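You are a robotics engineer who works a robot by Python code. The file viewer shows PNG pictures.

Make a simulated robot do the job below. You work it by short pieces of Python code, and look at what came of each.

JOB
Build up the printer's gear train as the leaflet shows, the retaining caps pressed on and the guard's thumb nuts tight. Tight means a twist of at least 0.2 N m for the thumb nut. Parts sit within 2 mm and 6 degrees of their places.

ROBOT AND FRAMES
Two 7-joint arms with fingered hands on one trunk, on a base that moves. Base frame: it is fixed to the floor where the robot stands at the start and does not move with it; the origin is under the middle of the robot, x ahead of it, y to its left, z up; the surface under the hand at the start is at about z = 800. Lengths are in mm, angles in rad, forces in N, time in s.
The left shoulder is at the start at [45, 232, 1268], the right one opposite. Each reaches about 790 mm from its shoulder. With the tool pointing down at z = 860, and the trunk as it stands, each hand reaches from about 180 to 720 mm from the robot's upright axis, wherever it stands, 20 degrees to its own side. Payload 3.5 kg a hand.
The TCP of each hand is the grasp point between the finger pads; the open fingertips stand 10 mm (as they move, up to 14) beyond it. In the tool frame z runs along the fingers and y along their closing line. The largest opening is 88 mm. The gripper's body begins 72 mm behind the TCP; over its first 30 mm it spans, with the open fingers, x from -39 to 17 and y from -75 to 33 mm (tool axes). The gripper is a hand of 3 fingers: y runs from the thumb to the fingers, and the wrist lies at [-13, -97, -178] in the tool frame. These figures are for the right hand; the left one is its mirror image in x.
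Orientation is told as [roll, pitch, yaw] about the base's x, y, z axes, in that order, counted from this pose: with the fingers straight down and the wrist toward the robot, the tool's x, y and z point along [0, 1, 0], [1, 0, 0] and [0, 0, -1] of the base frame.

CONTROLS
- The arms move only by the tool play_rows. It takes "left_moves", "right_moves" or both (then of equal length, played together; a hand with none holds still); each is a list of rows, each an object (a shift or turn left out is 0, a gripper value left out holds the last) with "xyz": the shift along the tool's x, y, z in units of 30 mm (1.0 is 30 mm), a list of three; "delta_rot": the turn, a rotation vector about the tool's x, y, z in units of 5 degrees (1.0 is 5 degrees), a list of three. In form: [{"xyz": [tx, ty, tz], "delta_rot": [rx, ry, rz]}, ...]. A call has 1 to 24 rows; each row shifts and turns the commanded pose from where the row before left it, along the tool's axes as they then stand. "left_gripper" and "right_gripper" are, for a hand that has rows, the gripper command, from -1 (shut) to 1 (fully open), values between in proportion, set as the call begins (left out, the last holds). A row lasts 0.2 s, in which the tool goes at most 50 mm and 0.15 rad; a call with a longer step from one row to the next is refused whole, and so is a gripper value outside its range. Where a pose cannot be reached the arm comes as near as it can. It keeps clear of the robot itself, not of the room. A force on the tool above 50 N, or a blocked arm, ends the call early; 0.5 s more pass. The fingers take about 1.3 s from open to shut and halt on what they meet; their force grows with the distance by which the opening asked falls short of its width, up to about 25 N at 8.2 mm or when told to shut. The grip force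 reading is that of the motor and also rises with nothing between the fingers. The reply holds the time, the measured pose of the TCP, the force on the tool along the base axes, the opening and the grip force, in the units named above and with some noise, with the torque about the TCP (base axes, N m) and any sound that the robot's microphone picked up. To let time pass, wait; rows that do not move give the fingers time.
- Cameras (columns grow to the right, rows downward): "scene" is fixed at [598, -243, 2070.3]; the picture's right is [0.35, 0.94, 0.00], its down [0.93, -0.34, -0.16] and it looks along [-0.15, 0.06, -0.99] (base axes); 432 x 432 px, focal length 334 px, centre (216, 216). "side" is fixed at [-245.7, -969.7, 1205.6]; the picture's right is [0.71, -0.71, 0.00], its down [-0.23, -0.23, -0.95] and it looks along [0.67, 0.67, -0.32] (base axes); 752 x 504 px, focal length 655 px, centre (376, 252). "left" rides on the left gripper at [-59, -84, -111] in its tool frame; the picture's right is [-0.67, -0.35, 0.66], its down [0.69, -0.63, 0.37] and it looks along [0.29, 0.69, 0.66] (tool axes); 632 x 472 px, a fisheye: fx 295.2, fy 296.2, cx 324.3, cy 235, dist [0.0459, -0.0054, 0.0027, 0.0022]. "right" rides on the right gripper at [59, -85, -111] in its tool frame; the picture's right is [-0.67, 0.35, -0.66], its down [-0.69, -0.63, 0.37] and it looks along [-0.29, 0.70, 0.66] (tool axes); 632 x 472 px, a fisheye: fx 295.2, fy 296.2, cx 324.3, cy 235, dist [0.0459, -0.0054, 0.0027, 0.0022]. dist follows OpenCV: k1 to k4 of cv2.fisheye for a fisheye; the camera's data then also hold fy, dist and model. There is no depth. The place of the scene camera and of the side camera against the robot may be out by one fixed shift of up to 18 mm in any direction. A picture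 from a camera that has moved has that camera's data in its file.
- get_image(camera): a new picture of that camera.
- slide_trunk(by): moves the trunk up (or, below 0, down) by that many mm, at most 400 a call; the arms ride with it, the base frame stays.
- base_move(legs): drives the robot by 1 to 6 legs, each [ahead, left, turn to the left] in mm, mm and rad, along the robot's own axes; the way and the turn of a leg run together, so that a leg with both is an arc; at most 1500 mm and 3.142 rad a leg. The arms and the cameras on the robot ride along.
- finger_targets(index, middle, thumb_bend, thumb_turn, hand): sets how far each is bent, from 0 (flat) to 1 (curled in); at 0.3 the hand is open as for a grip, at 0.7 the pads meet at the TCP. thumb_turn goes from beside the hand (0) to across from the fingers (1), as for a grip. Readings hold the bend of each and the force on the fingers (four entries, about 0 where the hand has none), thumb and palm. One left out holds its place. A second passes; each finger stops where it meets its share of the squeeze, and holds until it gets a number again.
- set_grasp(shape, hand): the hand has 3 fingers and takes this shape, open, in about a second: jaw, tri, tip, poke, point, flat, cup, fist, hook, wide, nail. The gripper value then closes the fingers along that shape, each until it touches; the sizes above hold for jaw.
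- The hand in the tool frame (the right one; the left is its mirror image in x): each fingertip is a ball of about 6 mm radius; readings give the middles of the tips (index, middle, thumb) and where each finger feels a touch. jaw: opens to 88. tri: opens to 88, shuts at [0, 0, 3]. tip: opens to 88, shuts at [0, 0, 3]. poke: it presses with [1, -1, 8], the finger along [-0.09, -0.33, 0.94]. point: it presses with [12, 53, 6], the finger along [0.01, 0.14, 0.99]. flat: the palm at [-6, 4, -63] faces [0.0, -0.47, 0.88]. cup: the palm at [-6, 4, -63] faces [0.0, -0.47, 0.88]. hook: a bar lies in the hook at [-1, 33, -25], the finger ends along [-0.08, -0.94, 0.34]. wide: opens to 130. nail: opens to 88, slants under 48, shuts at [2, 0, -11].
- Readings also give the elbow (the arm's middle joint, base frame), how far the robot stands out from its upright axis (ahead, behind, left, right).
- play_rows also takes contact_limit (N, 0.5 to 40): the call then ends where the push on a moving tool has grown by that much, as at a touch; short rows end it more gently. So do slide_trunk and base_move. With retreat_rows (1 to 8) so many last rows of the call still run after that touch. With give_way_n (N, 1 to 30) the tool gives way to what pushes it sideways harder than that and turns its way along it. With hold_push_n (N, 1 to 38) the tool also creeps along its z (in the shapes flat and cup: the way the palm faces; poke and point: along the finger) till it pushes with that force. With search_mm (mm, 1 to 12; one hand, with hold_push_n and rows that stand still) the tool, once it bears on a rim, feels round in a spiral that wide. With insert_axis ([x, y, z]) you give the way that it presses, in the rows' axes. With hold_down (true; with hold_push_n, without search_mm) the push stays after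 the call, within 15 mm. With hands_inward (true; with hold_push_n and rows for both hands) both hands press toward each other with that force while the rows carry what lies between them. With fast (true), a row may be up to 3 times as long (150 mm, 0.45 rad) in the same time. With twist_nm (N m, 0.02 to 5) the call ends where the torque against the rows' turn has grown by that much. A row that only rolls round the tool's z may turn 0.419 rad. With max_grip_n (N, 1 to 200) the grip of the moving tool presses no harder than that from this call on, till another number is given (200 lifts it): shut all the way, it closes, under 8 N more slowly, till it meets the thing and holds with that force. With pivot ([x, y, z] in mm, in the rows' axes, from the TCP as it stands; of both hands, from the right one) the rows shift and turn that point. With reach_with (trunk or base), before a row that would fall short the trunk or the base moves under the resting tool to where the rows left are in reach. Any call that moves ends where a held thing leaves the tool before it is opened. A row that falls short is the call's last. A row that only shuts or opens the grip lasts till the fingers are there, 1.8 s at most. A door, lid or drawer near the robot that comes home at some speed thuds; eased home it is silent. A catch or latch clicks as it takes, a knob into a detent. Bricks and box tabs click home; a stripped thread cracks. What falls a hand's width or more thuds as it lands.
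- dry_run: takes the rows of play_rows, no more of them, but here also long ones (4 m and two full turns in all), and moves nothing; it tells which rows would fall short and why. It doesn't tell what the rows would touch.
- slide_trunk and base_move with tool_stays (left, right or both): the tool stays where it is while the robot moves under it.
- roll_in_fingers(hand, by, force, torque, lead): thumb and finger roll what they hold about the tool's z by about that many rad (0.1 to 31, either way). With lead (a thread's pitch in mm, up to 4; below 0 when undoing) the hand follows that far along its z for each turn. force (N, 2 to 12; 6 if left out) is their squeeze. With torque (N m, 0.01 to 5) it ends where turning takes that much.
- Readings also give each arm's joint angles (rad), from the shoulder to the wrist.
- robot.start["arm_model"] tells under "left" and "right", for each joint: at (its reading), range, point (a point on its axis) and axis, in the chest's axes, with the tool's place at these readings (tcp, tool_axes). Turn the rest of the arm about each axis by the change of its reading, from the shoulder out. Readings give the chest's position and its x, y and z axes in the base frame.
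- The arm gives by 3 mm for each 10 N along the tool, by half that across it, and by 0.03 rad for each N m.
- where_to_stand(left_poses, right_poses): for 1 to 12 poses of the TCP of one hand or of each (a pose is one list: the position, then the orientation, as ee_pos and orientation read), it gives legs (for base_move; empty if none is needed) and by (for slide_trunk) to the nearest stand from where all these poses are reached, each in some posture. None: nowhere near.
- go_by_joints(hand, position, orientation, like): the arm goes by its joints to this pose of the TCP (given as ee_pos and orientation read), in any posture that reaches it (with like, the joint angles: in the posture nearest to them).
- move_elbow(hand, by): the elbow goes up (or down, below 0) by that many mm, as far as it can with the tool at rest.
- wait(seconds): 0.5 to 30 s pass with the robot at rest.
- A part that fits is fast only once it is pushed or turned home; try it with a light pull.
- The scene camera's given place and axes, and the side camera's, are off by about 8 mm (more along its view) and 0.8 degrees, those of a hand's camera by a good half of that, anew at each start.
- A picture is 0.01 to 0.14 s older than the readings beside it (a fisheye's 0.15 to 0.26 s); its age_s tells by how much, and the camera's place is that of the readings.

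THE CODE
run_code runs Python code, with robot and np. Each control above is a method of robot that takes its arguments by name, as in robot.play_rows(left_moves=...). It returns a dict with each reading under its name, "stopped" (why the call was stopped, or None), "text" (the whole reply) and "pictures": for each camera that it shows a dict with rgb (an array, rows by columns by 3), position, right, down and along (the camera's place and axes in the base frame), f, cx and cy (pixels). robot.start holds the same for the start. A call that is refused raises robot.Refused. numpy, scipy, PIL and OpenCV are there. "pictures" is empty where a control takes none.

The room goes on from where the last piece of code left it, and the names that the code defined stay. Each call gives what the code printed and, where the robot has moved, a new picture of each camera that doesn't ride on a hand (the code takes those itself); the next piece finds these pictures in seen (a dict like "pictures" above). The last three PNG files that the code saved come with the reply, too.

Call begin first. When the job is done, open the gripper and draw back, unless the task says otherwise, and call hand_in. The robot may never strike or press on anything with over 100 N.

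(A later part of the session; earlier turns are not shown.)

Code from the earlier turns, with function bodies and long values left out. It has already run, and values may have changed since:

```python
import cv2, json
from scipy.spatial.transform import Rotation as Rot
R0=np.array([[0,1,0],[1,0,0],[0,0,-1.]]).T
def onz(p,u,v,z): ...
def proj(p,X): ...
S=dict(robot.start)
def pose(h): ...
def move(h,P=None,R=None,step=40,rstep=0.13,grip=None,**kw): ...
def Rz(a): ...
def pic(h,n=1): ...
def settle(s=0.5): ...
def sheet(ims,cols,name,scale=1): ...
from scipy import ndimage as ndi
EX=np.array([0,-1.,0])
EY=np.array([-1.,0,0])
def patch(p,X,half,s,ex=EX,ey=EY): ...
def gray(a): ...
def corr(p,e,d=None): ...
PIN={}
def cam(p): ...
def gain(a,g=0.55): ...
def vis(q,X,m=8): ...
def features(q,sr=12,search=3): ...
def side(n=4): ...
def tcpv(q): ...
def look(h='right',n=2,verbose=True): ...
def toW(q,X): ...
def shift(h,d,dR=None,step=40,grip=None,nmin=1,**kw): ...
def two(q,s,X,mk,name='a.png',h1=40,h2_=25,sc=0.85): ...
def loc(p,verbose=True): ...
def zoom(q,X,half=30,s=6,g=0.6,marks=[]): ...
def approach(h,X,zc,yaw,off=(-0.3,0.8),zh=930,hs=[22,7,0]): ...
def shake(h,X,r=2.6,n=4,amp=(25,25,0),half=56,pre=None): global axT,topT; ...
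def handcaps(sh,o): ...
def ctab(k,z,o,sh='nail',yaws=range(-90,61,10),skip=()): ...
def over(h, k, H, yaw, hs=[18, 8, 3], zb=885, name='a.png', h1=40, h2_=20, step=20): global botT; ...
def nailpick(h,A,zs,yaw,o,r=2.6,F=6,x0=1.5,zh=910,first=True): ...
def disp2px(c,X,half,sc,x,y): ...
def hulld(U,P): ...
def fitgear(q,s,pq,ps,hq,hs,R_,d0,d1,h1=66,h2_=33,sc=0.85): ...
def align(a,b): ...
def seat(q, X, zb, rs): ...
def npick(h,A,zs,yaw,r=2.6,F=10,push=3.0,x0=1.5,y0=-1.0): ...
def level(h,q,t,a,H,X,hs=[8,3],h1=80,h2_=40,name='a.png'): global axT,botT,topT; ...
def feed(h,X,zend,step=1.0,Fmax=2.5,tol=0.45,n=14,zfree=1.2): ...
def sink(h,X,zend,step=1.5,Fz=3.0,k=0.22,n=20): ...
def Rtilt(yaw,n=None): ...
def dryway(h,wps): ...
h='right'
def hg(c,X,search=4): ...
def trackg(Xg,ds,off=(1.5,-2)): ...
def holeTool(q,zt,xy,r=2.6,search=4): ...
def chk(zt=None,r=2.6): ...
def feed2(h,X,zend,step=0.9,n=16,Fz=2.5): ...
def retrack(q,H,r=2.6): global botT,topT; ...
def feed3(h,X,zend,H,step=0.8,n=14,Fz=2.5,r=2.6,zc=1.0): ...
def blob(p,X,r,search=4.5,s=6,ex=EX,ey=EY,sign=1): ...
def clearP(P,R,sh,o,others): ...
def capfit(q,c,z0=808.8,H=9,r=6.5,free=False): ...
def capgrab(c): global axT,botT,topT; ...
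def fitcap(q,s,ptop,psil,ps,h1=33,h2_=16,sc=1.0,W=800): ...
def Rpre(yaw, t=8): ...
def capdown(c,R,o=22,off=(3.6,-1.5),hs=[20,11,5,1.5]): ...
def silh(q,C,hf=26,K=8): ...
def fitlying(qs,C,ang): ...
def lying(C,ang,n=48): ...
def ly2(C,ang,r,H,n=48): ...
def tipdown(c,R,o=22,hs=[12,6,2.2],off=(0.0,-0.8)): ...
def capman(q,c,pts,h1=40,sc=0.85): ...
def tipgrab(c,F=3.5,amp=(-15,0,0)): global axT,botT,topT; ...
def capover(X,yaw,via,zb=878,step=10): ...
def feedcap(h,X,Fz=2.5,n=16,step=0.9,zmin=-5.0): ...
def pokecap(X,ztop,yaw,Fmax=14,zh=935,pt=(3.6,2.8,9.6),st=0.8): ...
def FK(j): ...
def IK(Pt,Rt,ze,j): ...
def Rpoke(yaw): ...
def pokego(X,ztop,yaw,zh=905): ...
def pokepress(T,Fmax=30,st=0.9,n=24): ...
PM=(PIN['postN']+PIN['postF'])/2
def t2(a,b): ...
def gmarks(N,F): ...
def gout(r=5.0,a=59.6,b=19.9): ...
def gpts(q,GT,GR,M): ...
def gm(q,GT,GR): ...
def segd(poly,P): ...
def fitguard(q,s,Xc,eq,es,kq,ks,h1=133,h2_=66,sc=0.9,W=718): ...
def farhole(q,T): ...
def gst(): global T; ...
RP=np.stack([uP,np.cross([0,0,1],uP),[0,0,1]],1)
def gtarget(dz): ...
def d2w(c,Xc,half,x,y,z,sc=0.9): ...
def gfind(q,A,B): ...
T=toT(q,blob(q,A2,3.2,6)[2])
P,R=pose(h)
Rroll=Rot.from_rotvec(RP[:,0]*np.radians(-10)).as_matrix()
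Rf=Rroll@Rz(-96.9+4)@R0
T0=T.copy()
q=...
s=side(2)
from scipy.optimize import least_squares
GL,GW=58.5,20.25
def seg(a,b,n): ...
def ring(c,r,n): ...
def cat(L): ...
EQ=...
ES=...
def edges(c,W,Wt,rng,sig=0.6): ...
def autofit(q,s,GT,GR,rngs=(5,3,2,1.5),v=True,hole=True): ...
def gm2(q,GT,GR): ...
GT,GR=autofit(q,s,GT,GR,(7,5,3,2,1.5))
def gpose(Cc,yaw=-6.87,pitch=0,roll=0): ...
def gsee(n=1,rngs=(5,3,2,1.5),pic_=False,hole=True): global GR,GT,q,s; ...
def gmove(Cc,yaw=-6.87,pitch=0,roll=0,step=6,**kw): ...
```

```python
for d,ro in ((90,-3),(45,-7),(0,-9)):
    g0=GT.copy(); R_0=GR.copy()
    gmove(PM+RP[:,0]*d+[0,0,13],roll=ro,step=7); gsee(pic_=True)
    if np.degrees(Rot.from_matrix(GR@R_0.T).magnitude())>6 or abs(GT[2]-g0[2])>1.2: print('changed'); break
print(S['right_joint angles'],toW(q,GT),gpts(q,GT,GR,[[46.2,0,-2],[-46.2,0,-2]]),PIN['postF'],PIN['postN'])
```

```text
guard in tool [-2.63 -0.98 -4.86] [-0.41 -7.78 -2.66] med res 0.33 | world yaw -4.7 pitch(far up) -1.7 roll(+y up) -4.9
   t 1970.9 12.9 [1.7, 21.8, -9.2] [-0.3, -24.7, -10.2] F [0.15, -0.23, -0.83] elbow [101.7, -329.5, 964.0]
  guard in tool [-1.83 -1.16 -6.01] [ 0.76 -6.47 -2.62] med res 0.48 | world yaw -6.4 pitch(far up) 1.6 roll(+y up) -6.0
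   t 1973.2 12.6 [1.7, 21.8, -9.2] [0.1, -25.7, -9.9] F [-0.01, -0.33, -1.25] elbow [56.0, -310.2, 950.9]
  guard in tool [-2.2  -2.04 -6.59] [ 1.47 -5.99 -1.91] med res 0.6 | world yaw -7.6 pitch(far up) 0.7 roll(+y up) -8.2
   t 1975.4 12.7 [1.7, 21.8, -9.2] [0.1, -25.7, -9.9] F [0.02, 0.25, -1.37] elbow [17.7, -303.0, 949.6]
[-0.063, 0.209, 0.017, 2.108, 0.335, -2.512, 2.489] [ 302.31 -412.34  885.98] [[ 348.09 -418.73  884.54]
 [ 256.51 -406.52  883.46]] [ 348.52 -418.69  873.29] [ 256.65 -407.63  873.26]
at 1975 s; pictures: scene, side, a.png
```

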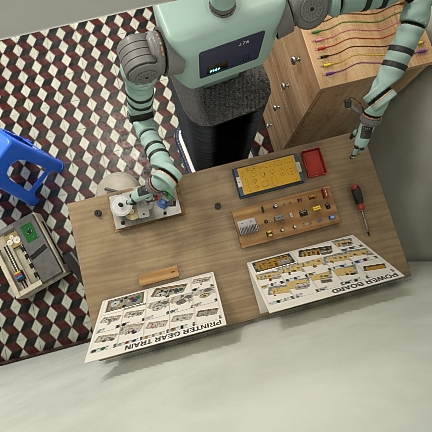

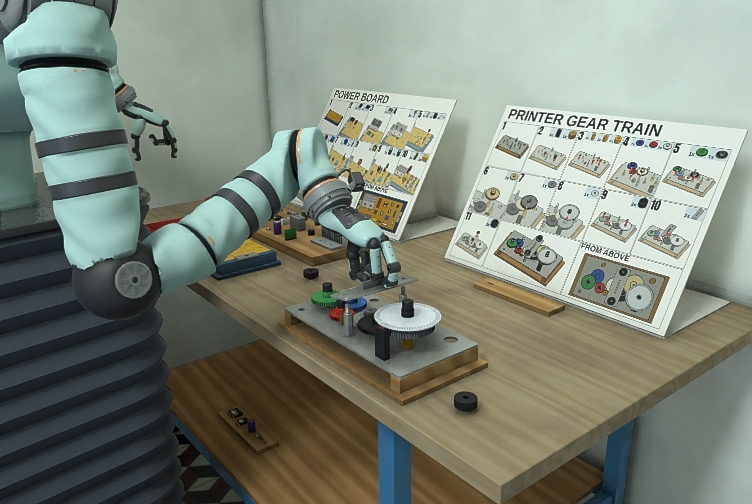

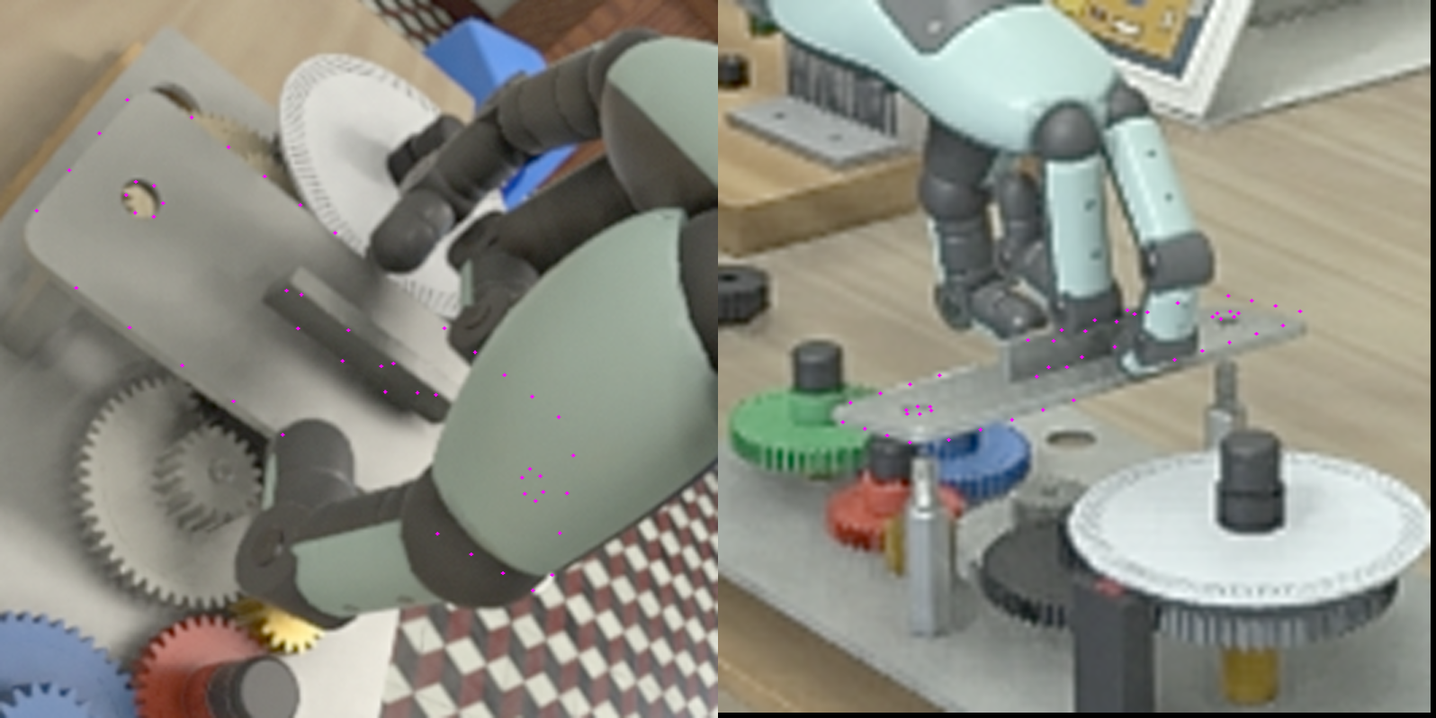

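```python
q=look(h,3,True); s=side(5); GT,GR=autofit(q,s,GT,GR,(3,2,1.5,1.5))
def holes(): return gpts(q,GT,GR,[[46.2,0,-1],[-46.2,0,-1]])
def gerr():
    Hh=holes(); print('   far',Hh[0]-PIN['postF'],'near',Hh[1]-PIN['postN']); return Hh[0]-PIN['postF'],Hh[1]-PIN['postN']
def gshow(mk=True):
    mF=[gpts(q,GT,GR,ring((46.2,0,0),3.25,6)[0]),PIN['postF']+np.outer([0,-13],[0,0,1])]; mN=[gpts(q,GT,GR,ring((-46.2,0,0),3.25,6)[0]),PIN['postN']+np.outer([0,-13],[0,0,1])]
    pins=np.array([PIN[k] for k in ('white','blue')]+[[289.06,-360.5,855],[283.8,-485.66,892]])
    Hh=holes()
    sheet([zoom(s,Hh[1]+[0,0,-5],20,16,0.9,marks=mN if mk else []),zoom(s,Hh[0]+[0,0,-5],20,16,0.9,marks=mF if mk else []),zoom(q,Hh[0],32,10,0.8,marks=mF if mk else []),zoom(q,PM+[10,20,-10],160,2,0.8,marks=[pins])],2,'a.png',0.9)
gerr(); gshow()
```

```text
loc n 1 [] pins [] [] d [ 0.01  0.26 -0.57  0.88  0.43  0.24]
  tcp vis [ 304.76 -415.85  880.1 ] [  6.98  -9.57 -99.72] read [ 304.6 -416.8  880.9]
  guard in tool [-2.37 -1.98 -6.36] [ 2.21 -6.37 -0.99] med res 0.43 | world yaw -8.5 pitch(far up) 0.4 roll(+y up) -7.4
   far [-0.67 -0.69 11.77] near [-0.17  1.95 11.1 ]
at 1976 s; pictures: scene, side, a.png
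```

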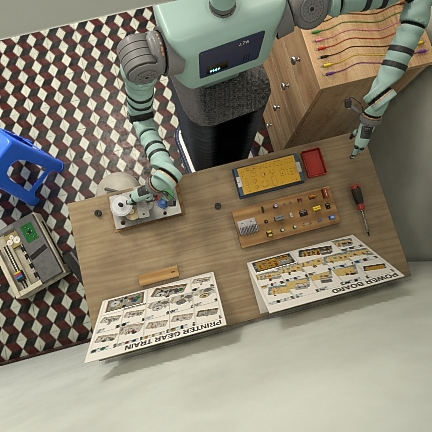

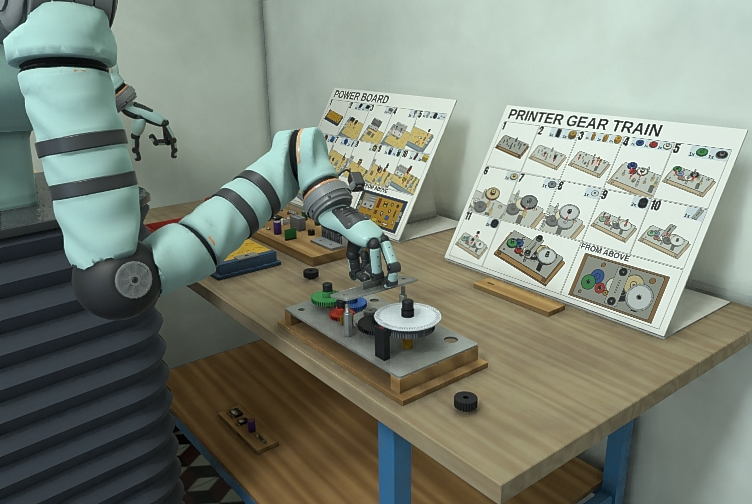

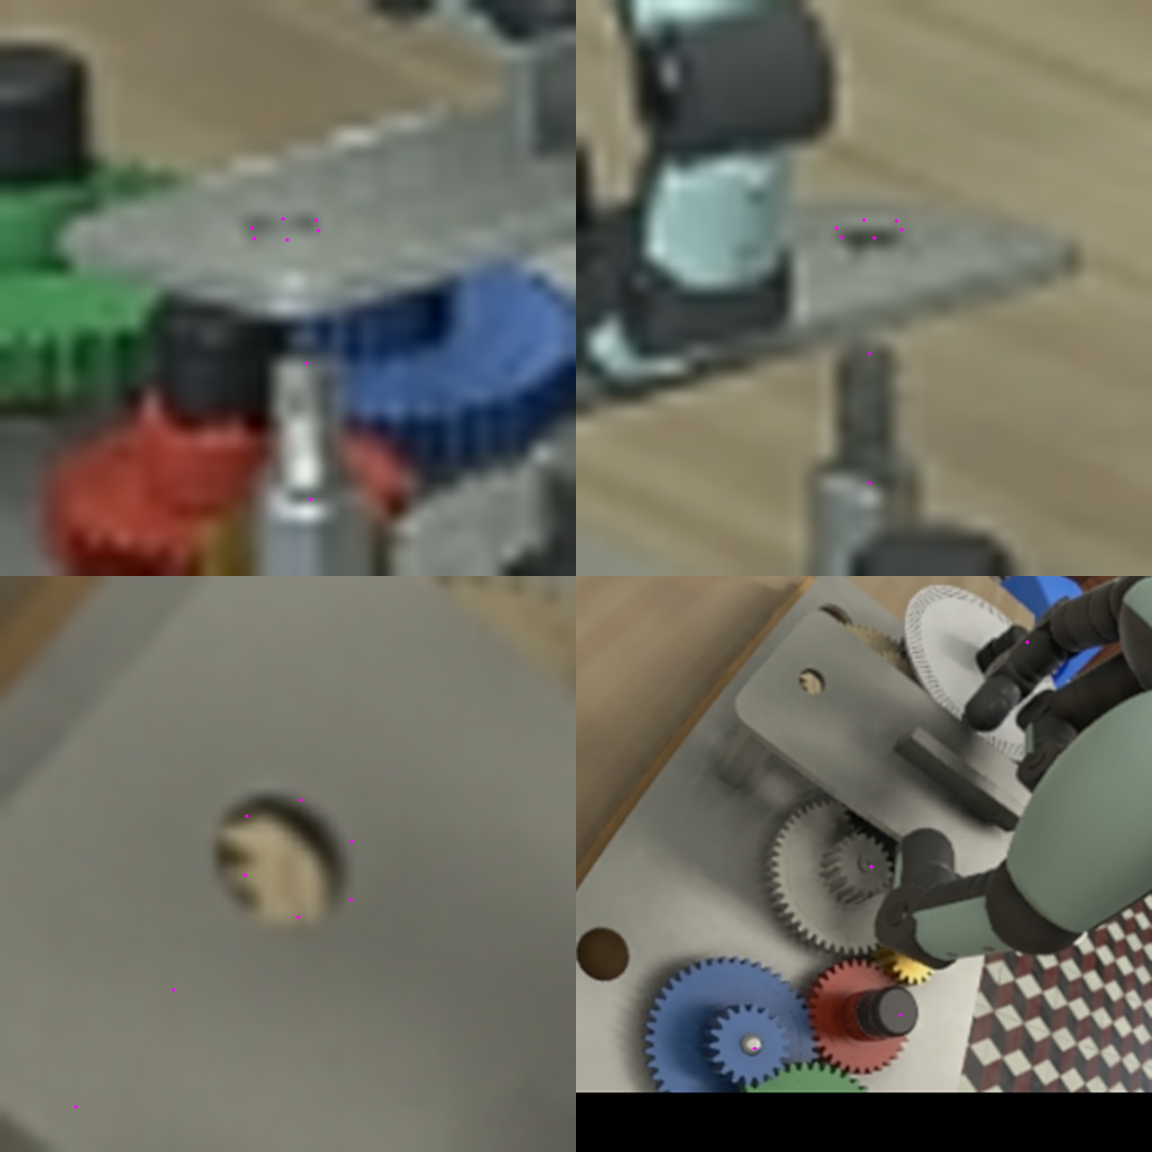

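```python
print(features(q), {k:PIN[k] for k in('white','blue','red','green')})
L=[]
for X in (PIN['blue'],PIN['white'],np.r_[PIN['red'][:2],855],np.r_[PIN['postF'][:2],835]):
    im=gain(patch(q,X,15,20,EX,EY).astype(np.uint8),0.8); cv2.circle(im,(300,300),3,(255,0,255),-1); cv2.circle(im,(300,300),50,(255,0,255),1); L.append(im)
sheet(L,2,'a.png',0.9); print(EX,EY)
```

```text
[('La28', array([ 589.89, -654.6 ,  816.86]), array([129.66,  35.29]), 1)] {'white': array([ 303.82, -401.3 ,  849.42]), 'blue': array([ 322.46, -342.35,  848.79]), 'red': array([ 289.06, -360.52,  850.96]), 'green': array([ 300.36, -319.17,  860.3 ])}
[ 0. -1.  0.] [-1.  0.  0.]
at 1976 s; pictures: a.png
```

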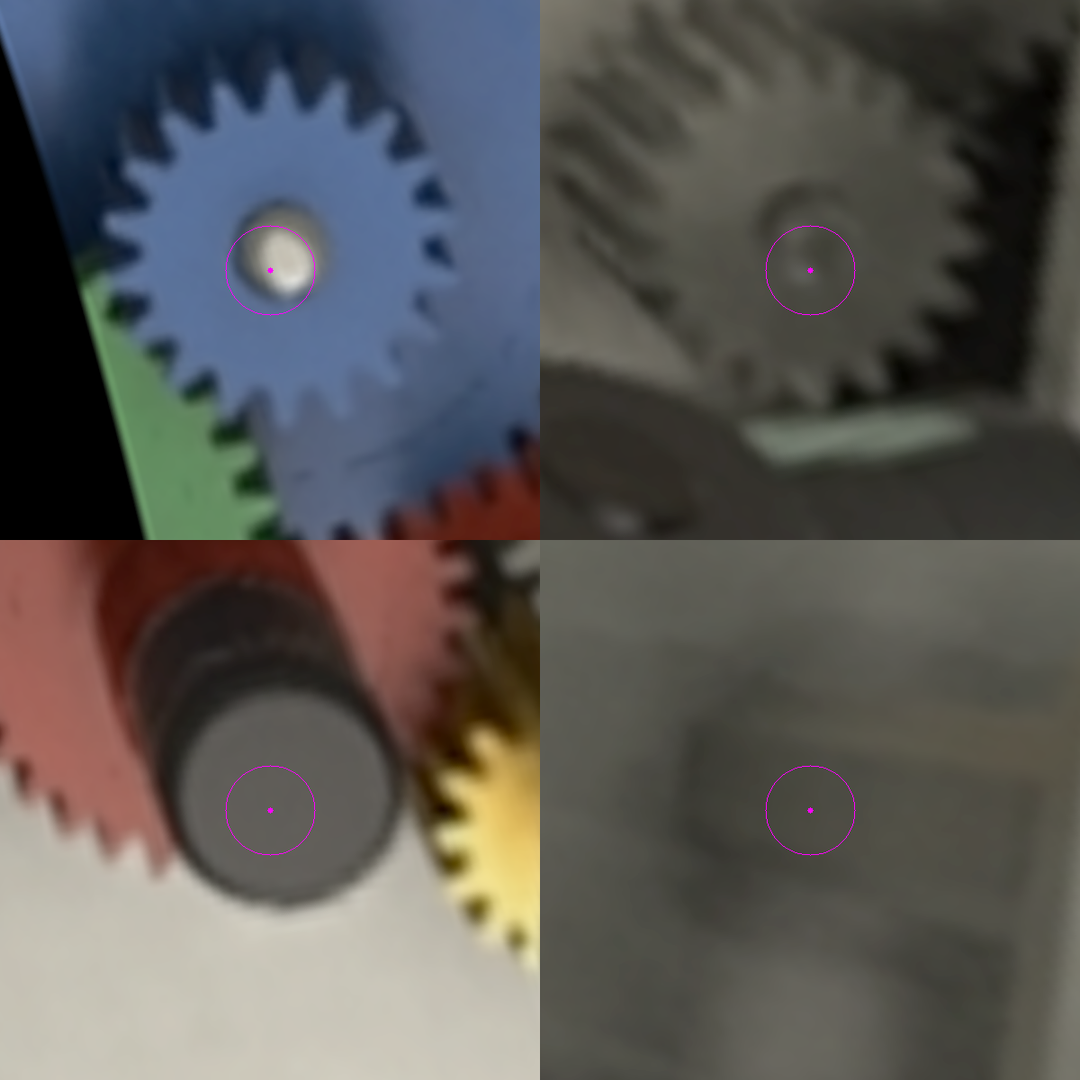

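```python
RCAP=np.r_[PIN['red'][:2],855.0]
def capc(q,X,r=6.0):
    X=X.copy()
    for rng in (4,2):
        W,Wt=ring(X,r,24); p=proj(q,W); c0=proj(q,X); n=p-c0; n/=np.linalg.norm(n,axis=1)[:,None]
        I=ndi.gaussian_filter(gray(q['rgb']).astype(float),0.6); d=np.arange(-rng-.5,rng+.51,.25); XY=p[:,None]+n[:,None]*d[None,:,None]
        v=ndi.map_coordinates(I,[XY[...,1],XY[...,0]],order=1); G=v[:,:-4]-v[:,4:]; e=p+n*d[2:-2][G.argmax(1)][:,None]
        E=np.array([onz(q,*a,X[2]) for a in e])
        so=least_squares(lambda x:(np.hypot(*(E[:,:2]-x[:2]).T)-x[2])/0.1,[X[0],X[1],r],loss='cauchy'); X[:2]=so.x[:2]; r=so.x[2]
    return X,r,np.median(abs(so.fun))*0.1
def look2(n=2,v=False):
    settle(); p=pic(h,n); q=loc(p,False); q0=cam(p); z=np.zeros(6)
    F=[(f[1],f[2],0.3) for f in features(q0)]; nm=len(F)
    if vis(q,PIN['blue']):
        b=blob(q,PIN['blue'],2.0,2.5,sign=-1)
        if b is not None: F.append((PIN['blue'],b[0],0.4))
    X,r,e=capc(q,RCAP)
    if e<0.15 and abs(r-5.9)<0.6: F.append((RCAP,proj(q,X),0.4))
    if F:
        so=least_squares(lambda d:np.concatenate([(proj(corr(q0,z,d),a)-u)/w for a,u,w in F]+[d/np.array([.6,.6,.6,1.2,1.2,1.2])]),z,loss='soft_l1',f_scale=1.5)
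        q=corr(q0,z,so.x); q['d']=so.x
    q['Pv'],q['Rv']=tcpv(q)
    if v: print('  loc',nm,len(F),q['d'],'cap r',round(r,2),round(e,2),'res',so.fun[:-6].round(1))
    return q
def sidehole(s,X):
    u=proj(s,X); g=gray(s['rgb']).astype(float); best=None
    for it in range(3):
        xs=np.arange(-4.5,4.6,.25); ys=np.arange(-1.75,1.8,.25); XX,YY=np.meshgrid(u[0]+xs,u[1]+ys); v=ndi.map_coordinates(g,[YY,XX],order=3)
        d=np.clip(np.percentile(v,60)-v-3,0,None); d=np.minimum(d,0.6*d.max())
        if d.sum()==0: return None
        u=np.array([(d*XX).sum(),(d*YY).sum()])/d.sum()
    return u,d.max()
def autofit2(q,s,GT,GR,rngs=(3,2,1.5),v=True,sh=(1,1)):
    GT0,GR0=GT.copy(),GR.copy(); x=np.zeros(6)
    def un(x): return GT0+x[:3],Rot.from_rotvec(np.radians(x[3:])).as_matrix()@GR0
    def pri(T,Rr): return np.array([(T[1]+1.2)/1.5,(T[2]+5)/1.0,(T[0]+1.5)/3])
    for rng in rngs:
        T,Rr=un(x); D=[]
        for c,E,sg in((q,EQ,0.6),(s,ES,0.5)):
            D.append((c,E,sg,*edges(c,gpts(q,T,Rr,E[0]),E[1]@(q['Rv']@Rr).T,rng if c is q else max(1.2,rng*0.6))))
        K=[]
        for m,on in zip(([46.2,0,0],[-46.2,0,0]),sh):
            o=sidehole(s,gpts(q,T,Rr,m)[0]) if on else None
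            if o is not None and o[1]>5: K.append((m,o[0]))
        def f(x):
            T,Rr=un(x); return np.concatenate([((proj(c,gpts(q,T,Rr,E[0]))-p)*n).sum(1)*w/sg for c,E,sg,p,n,w in D]+[pri(T,Rr),x[3:]/10]+[np.tile((proj(s,gpts(q,T,Rr,m)[0])-u)/[0.35,0.6],3) for m,u in K])
        so=least_squares(f,x,loss='cauchy'); x=so.x
    T,Rr=un(x); Rw=q['Rv']@Rr
    if v: print('  guard in tool',T,np.degrees(Rot.from_matrix(Rr@np.diag([1,-1,-1])).as_rotvec()),'res',np.median(abs(so.fun)).round(2),[(proj(s,gpts(q,T,Rr,m)[0])-u).round(2) for m,u in K],'| yaw %.1f pitch %.1f roll %.1f'%(np.degrees(np.arctan2(Rw[1,0],Rw[0,0])),np.degrees(np.arcsin(Rw[2,0])),np.degrees(np.arcsin(Rw[2,1]))))
    return T,Rr
q=look2(3,True); s=side(5); GT,GR=autofit2(q,s,GT,GR); gerr(); gshow(); print(S['right_fingertips'])
```

```text
loc 1 3 [-0.35  1.19  0.08  1.1   0.95 -0.16] cap r 5.52 0.11 res [-0.2  0.5 -1.1 -0.   1.9  0.2]
  guard in tool [-2.32 -1.27 -5.3 ] [ 0.9  -6.79 -1.16] res 0.51 [array([-0.11, -0.17]), array([0.15, 0.52])] | yaw -8.5 pitch -0.0 roll -8.7
   far [-1.08 -0.62 11.15] near [-0.59  2.   11.24]
[[1.7, 21.8, -9.2], [-7.1, -2.1, -48.5], [0.1, -25.7, -9.9]]
at 1976 s; pictures: scene, side, a.png
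```

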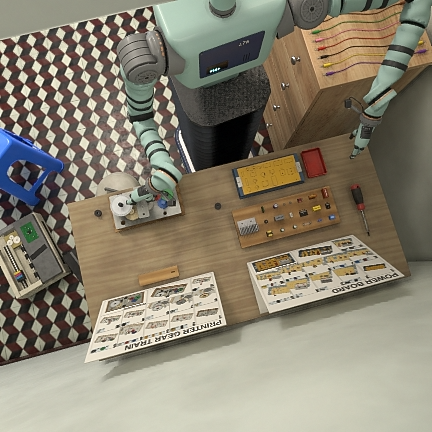

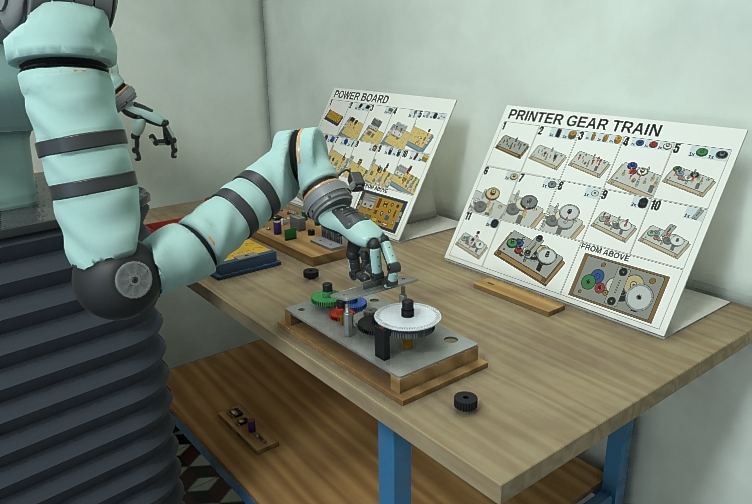

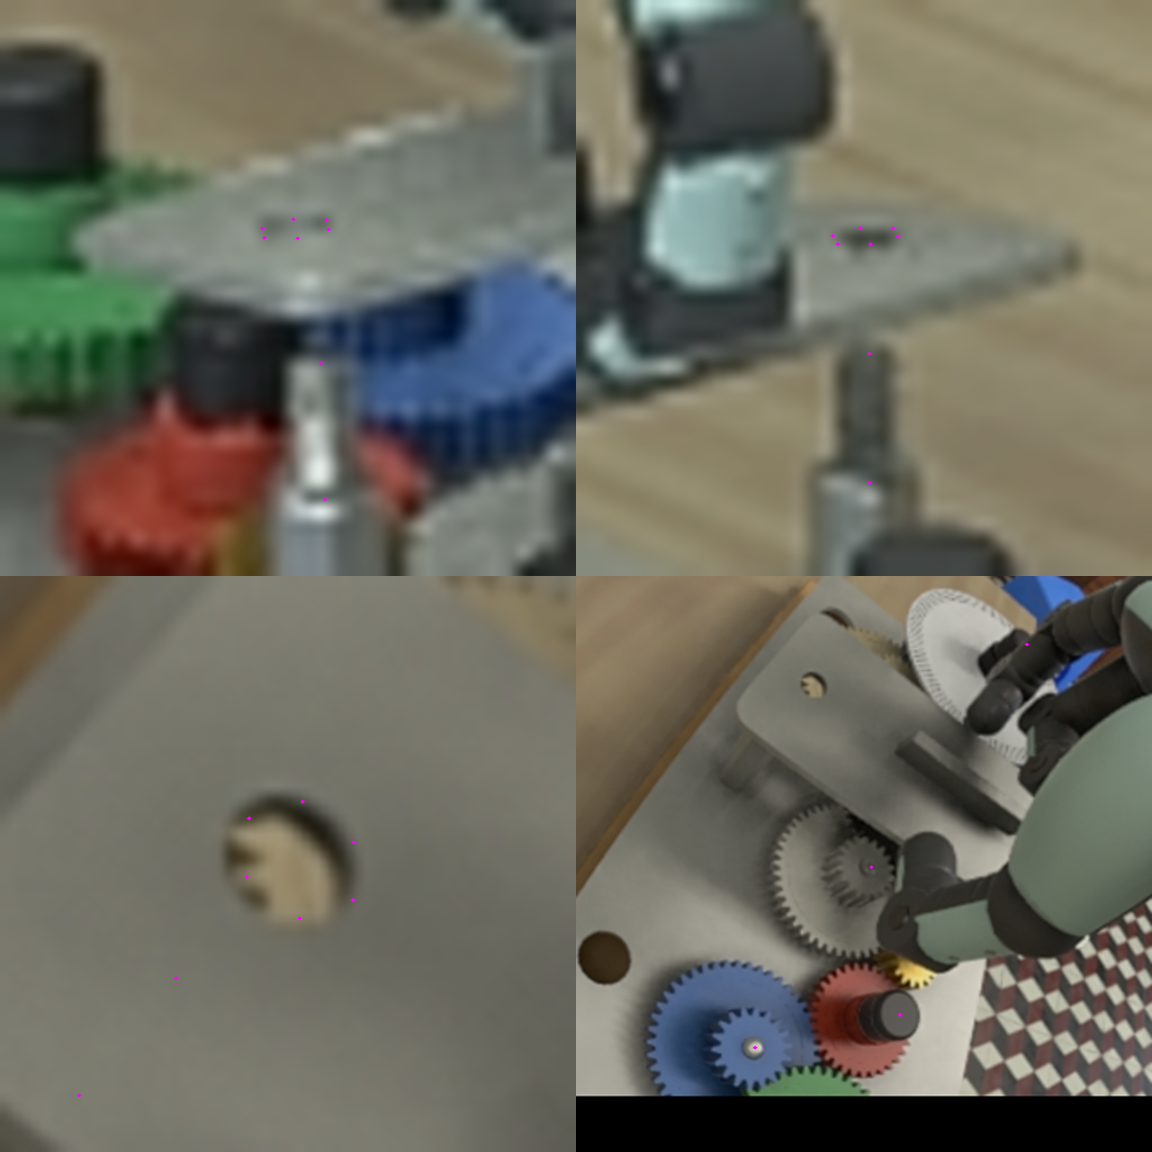

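```python
def gsee2(n=2,rngs=(4,3,2,1.5),sh=(1,1)):
    global q,s,GT,GR
    q=look2(n); s=side(n+1); GT,GR=autofit2(q,s,GT,GR,rngs,sh=sh)
    print('   t',round(S['time'],1),S['right_finger forces'][0],S['right_fingertips'][0],S['right_fingertips'][2],'F',S['right_mean force'],S['right_moment']); return gerr()
gmove(PM+[-0.2,0,6],roll=-9,step=3); eF,eN=gsee2(); gshow()
```

```text
guard in tool [-1.44 -1.26 -5.34] [-0.   -6.49  0.24] res 0.38 [array([ 0.04, -0.15]), array([ 1.5 , -0.01])] | yaw -8.2 pitch 0.3 roll -9.8
   t 1977.9 12.2 [1.7, 21.8, -9.2] [0.6, -24.3, -10.5] F [-0.1, -0.24, -1.17] [-0.01, 0.02, 0.04]
   far [-0.24 -1.7   4.8 ] near [0.18 0.45 4.4 ]
at 1978 s; pictures: scene, side, a.png
```

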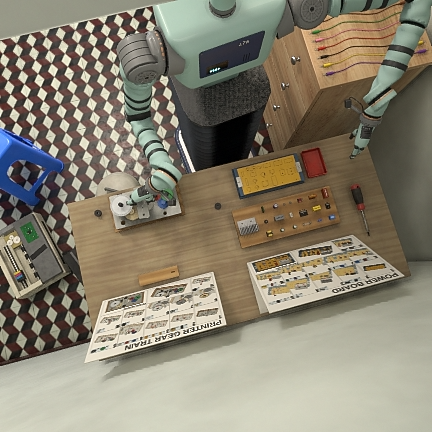

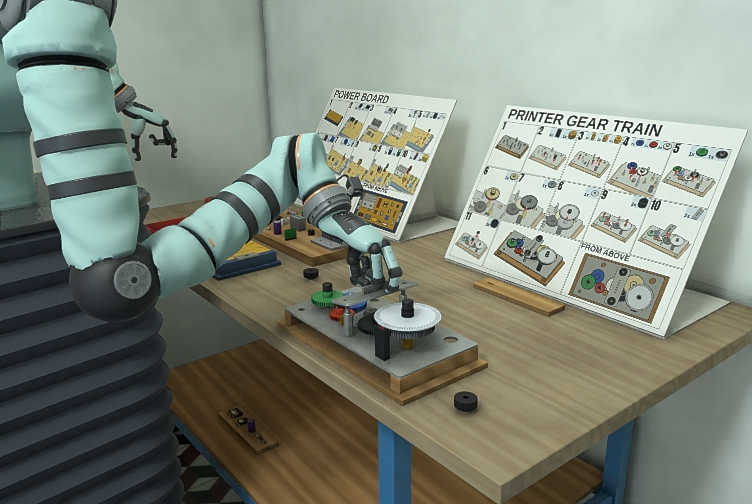

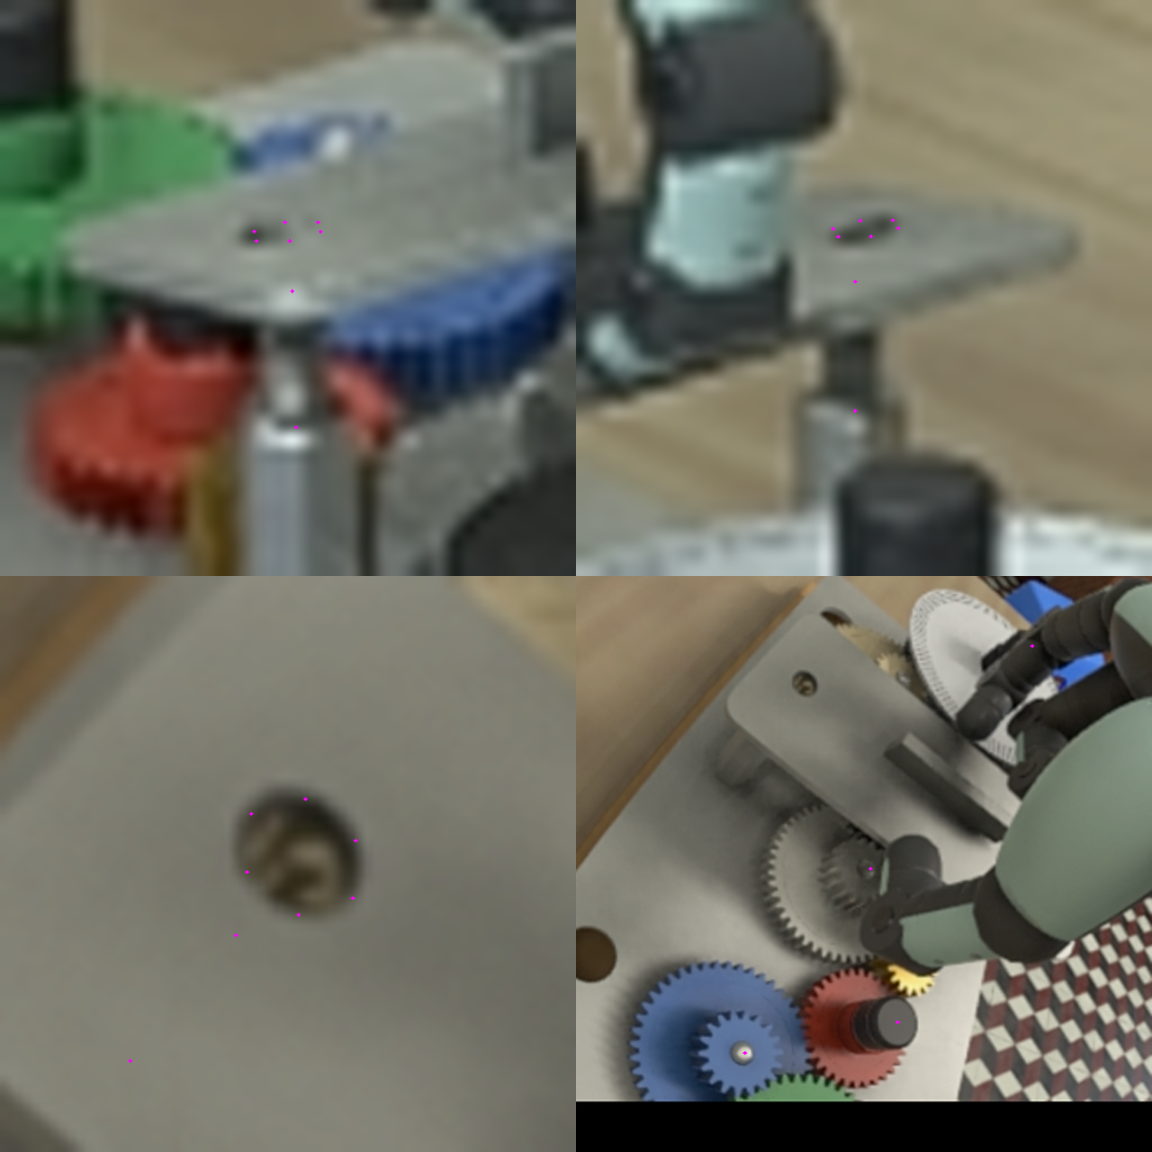

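```python
def gnudge(d,dyaw=0,dpitch=0,**kw):
    P,R=pose(h); Cc=P+R@GT; dR=Rz(dyaw)@Rot.from_rotvec(-RP[:,1]*np.radians(dpitch)).as_matrix()
    return move(h,Cc+np.array(d,float)+dR@(P-Cc),dR@R,step=3,rstep=0.03,**kw)
gnudge([-0.1,0.1,-1.5],1.8); eF,eN=gsee2(); gshow()
```

```text
guard in tool [-1.05 -1.14 -5.64] [ 0.57 -5.49 -0.89] res 0.4 [array([ 0.1 , -1.56]), array([2.11, 0.12])] | yaw -5.2 pitch 1.2 roll -9.2
   t 1979.3 12.3 [1.7, 21.8, -9.2] [0.6, -24.3, -10.5] F [-0.19, 0.4, -0.92] [0.02, 0.03, 0.0]
   far [0.51 0.51 5.5 ] near [ 0.38 -2.17  3.54]
at 1979 s; pictures: scene, side, a.png
```

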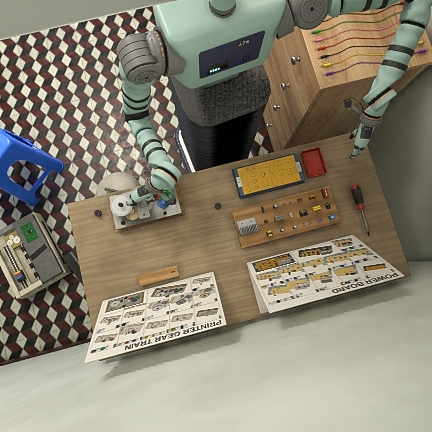

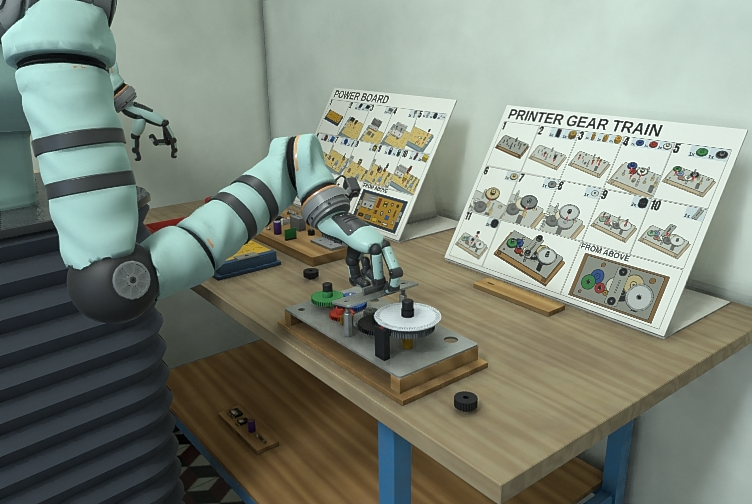

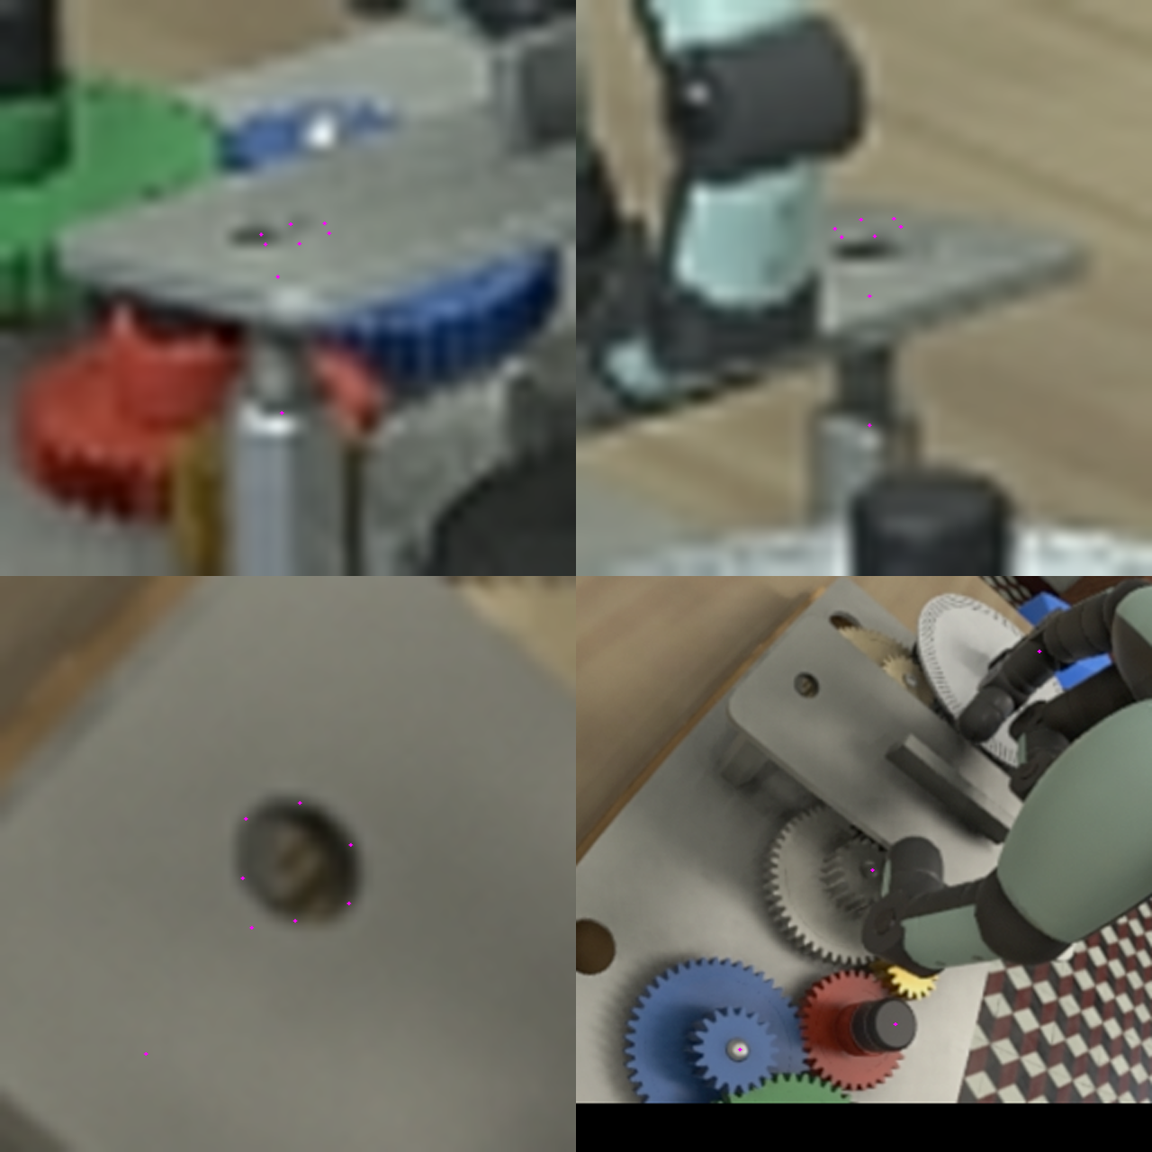

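```python
GT=np.array([-1.44,-1.26,-5.34]); GR=Rot.from_rotvec(np.radians([0,-6.49,0.1])).as_matrix()@np.diag([1.,-1,-1])
def gsee3(n=2):
    global q,s
    q=look2(n); s=side(n+1)
    print('   t',round(S['time'],1),S['right_finger forces'][0],S['right_fingertips'][0],S['right_fingertips'][2],'F',S['right_mean force'],S['right_moment'],S['right_ee_pos']); return gerr()
gnudge([-0.3,0,-5]); gsee3(); gshow()
```

```text
t 1981.2 12.2 [1.7, 21.8, -9.2] [0.6, -24.3, -10.5] F [-0.16, 2.86, -0.4] [0.03, 0.0, -0.03] [305.7, -417.8, 869.3]
   far [ 0.32 -0.57 -0.82] near [ 0.38 -1.25 -1.6 ]
at 1981 s; pictures: scene, side, a.png
```

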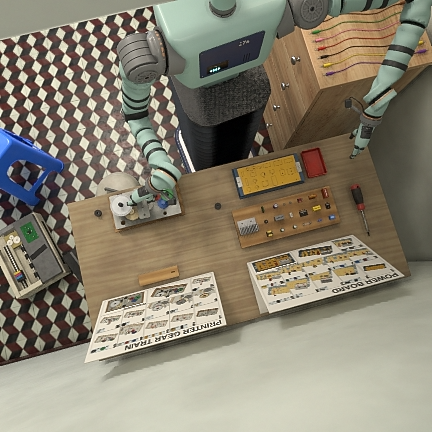

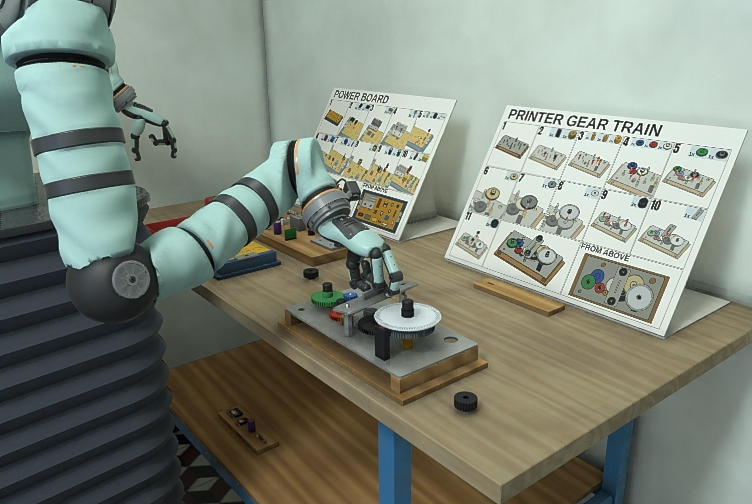

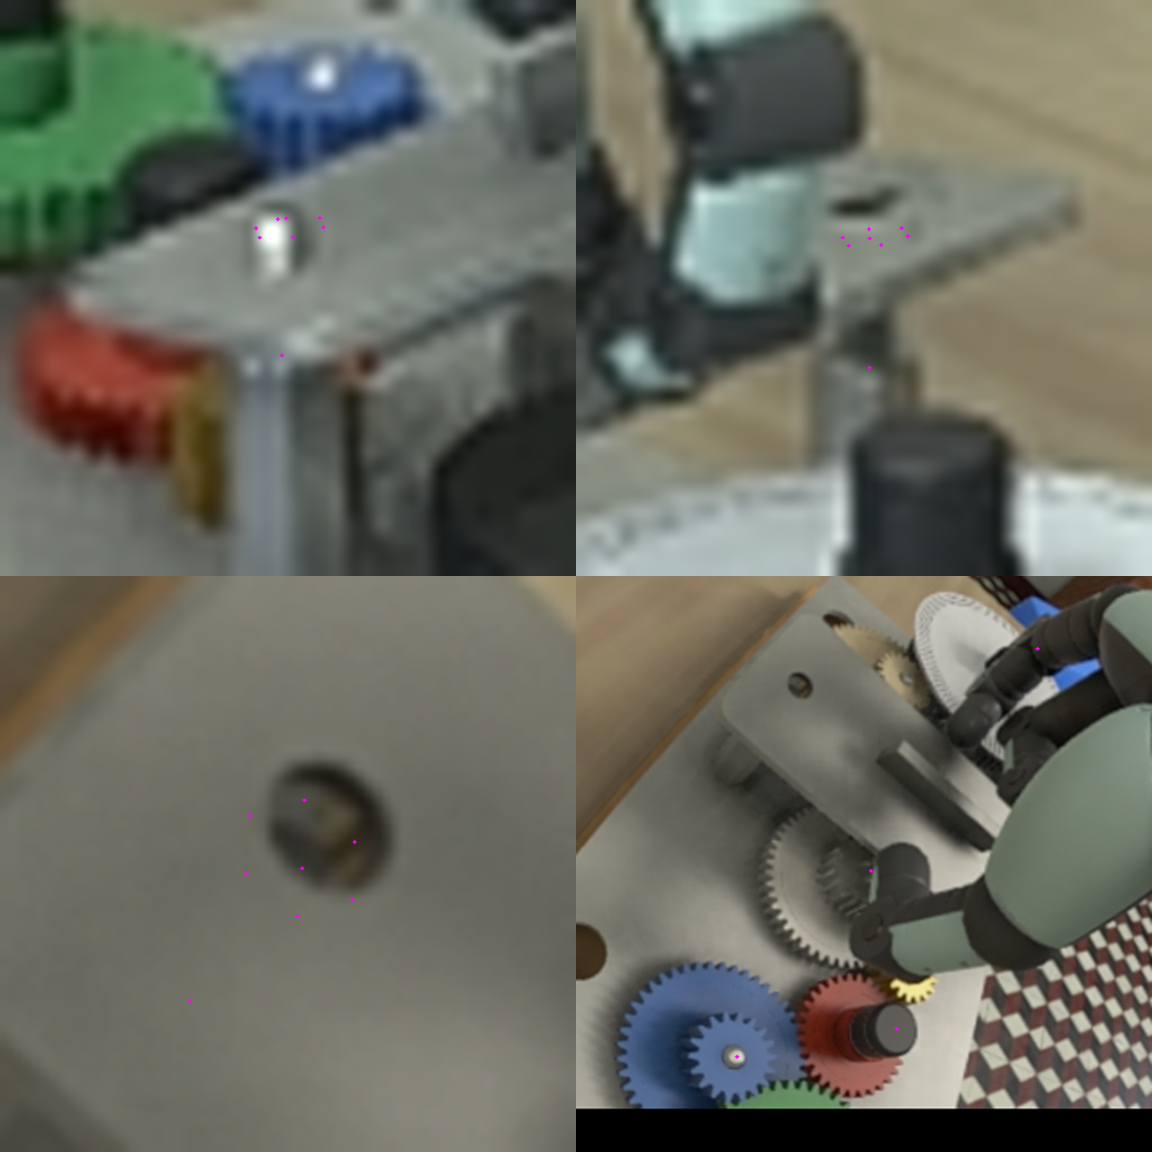

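```python
gnudge([-0.2,0.5,-3]); gsee3(); gshow(False)
```

```text
t 1982.3 13.1 [1.7, 21.8, -9.2] [0.6, -24.3, -10.5] F [0.7, 0.06, -1.18] [-0.01, 0.02, -0.02] [304.7, -415.9, 865.8]
   far [-0.03 -0.27 -4.03] near [ 0.02 -1.   -4.8 ]
at 1982 s; pictures: scene, side, a.png
```

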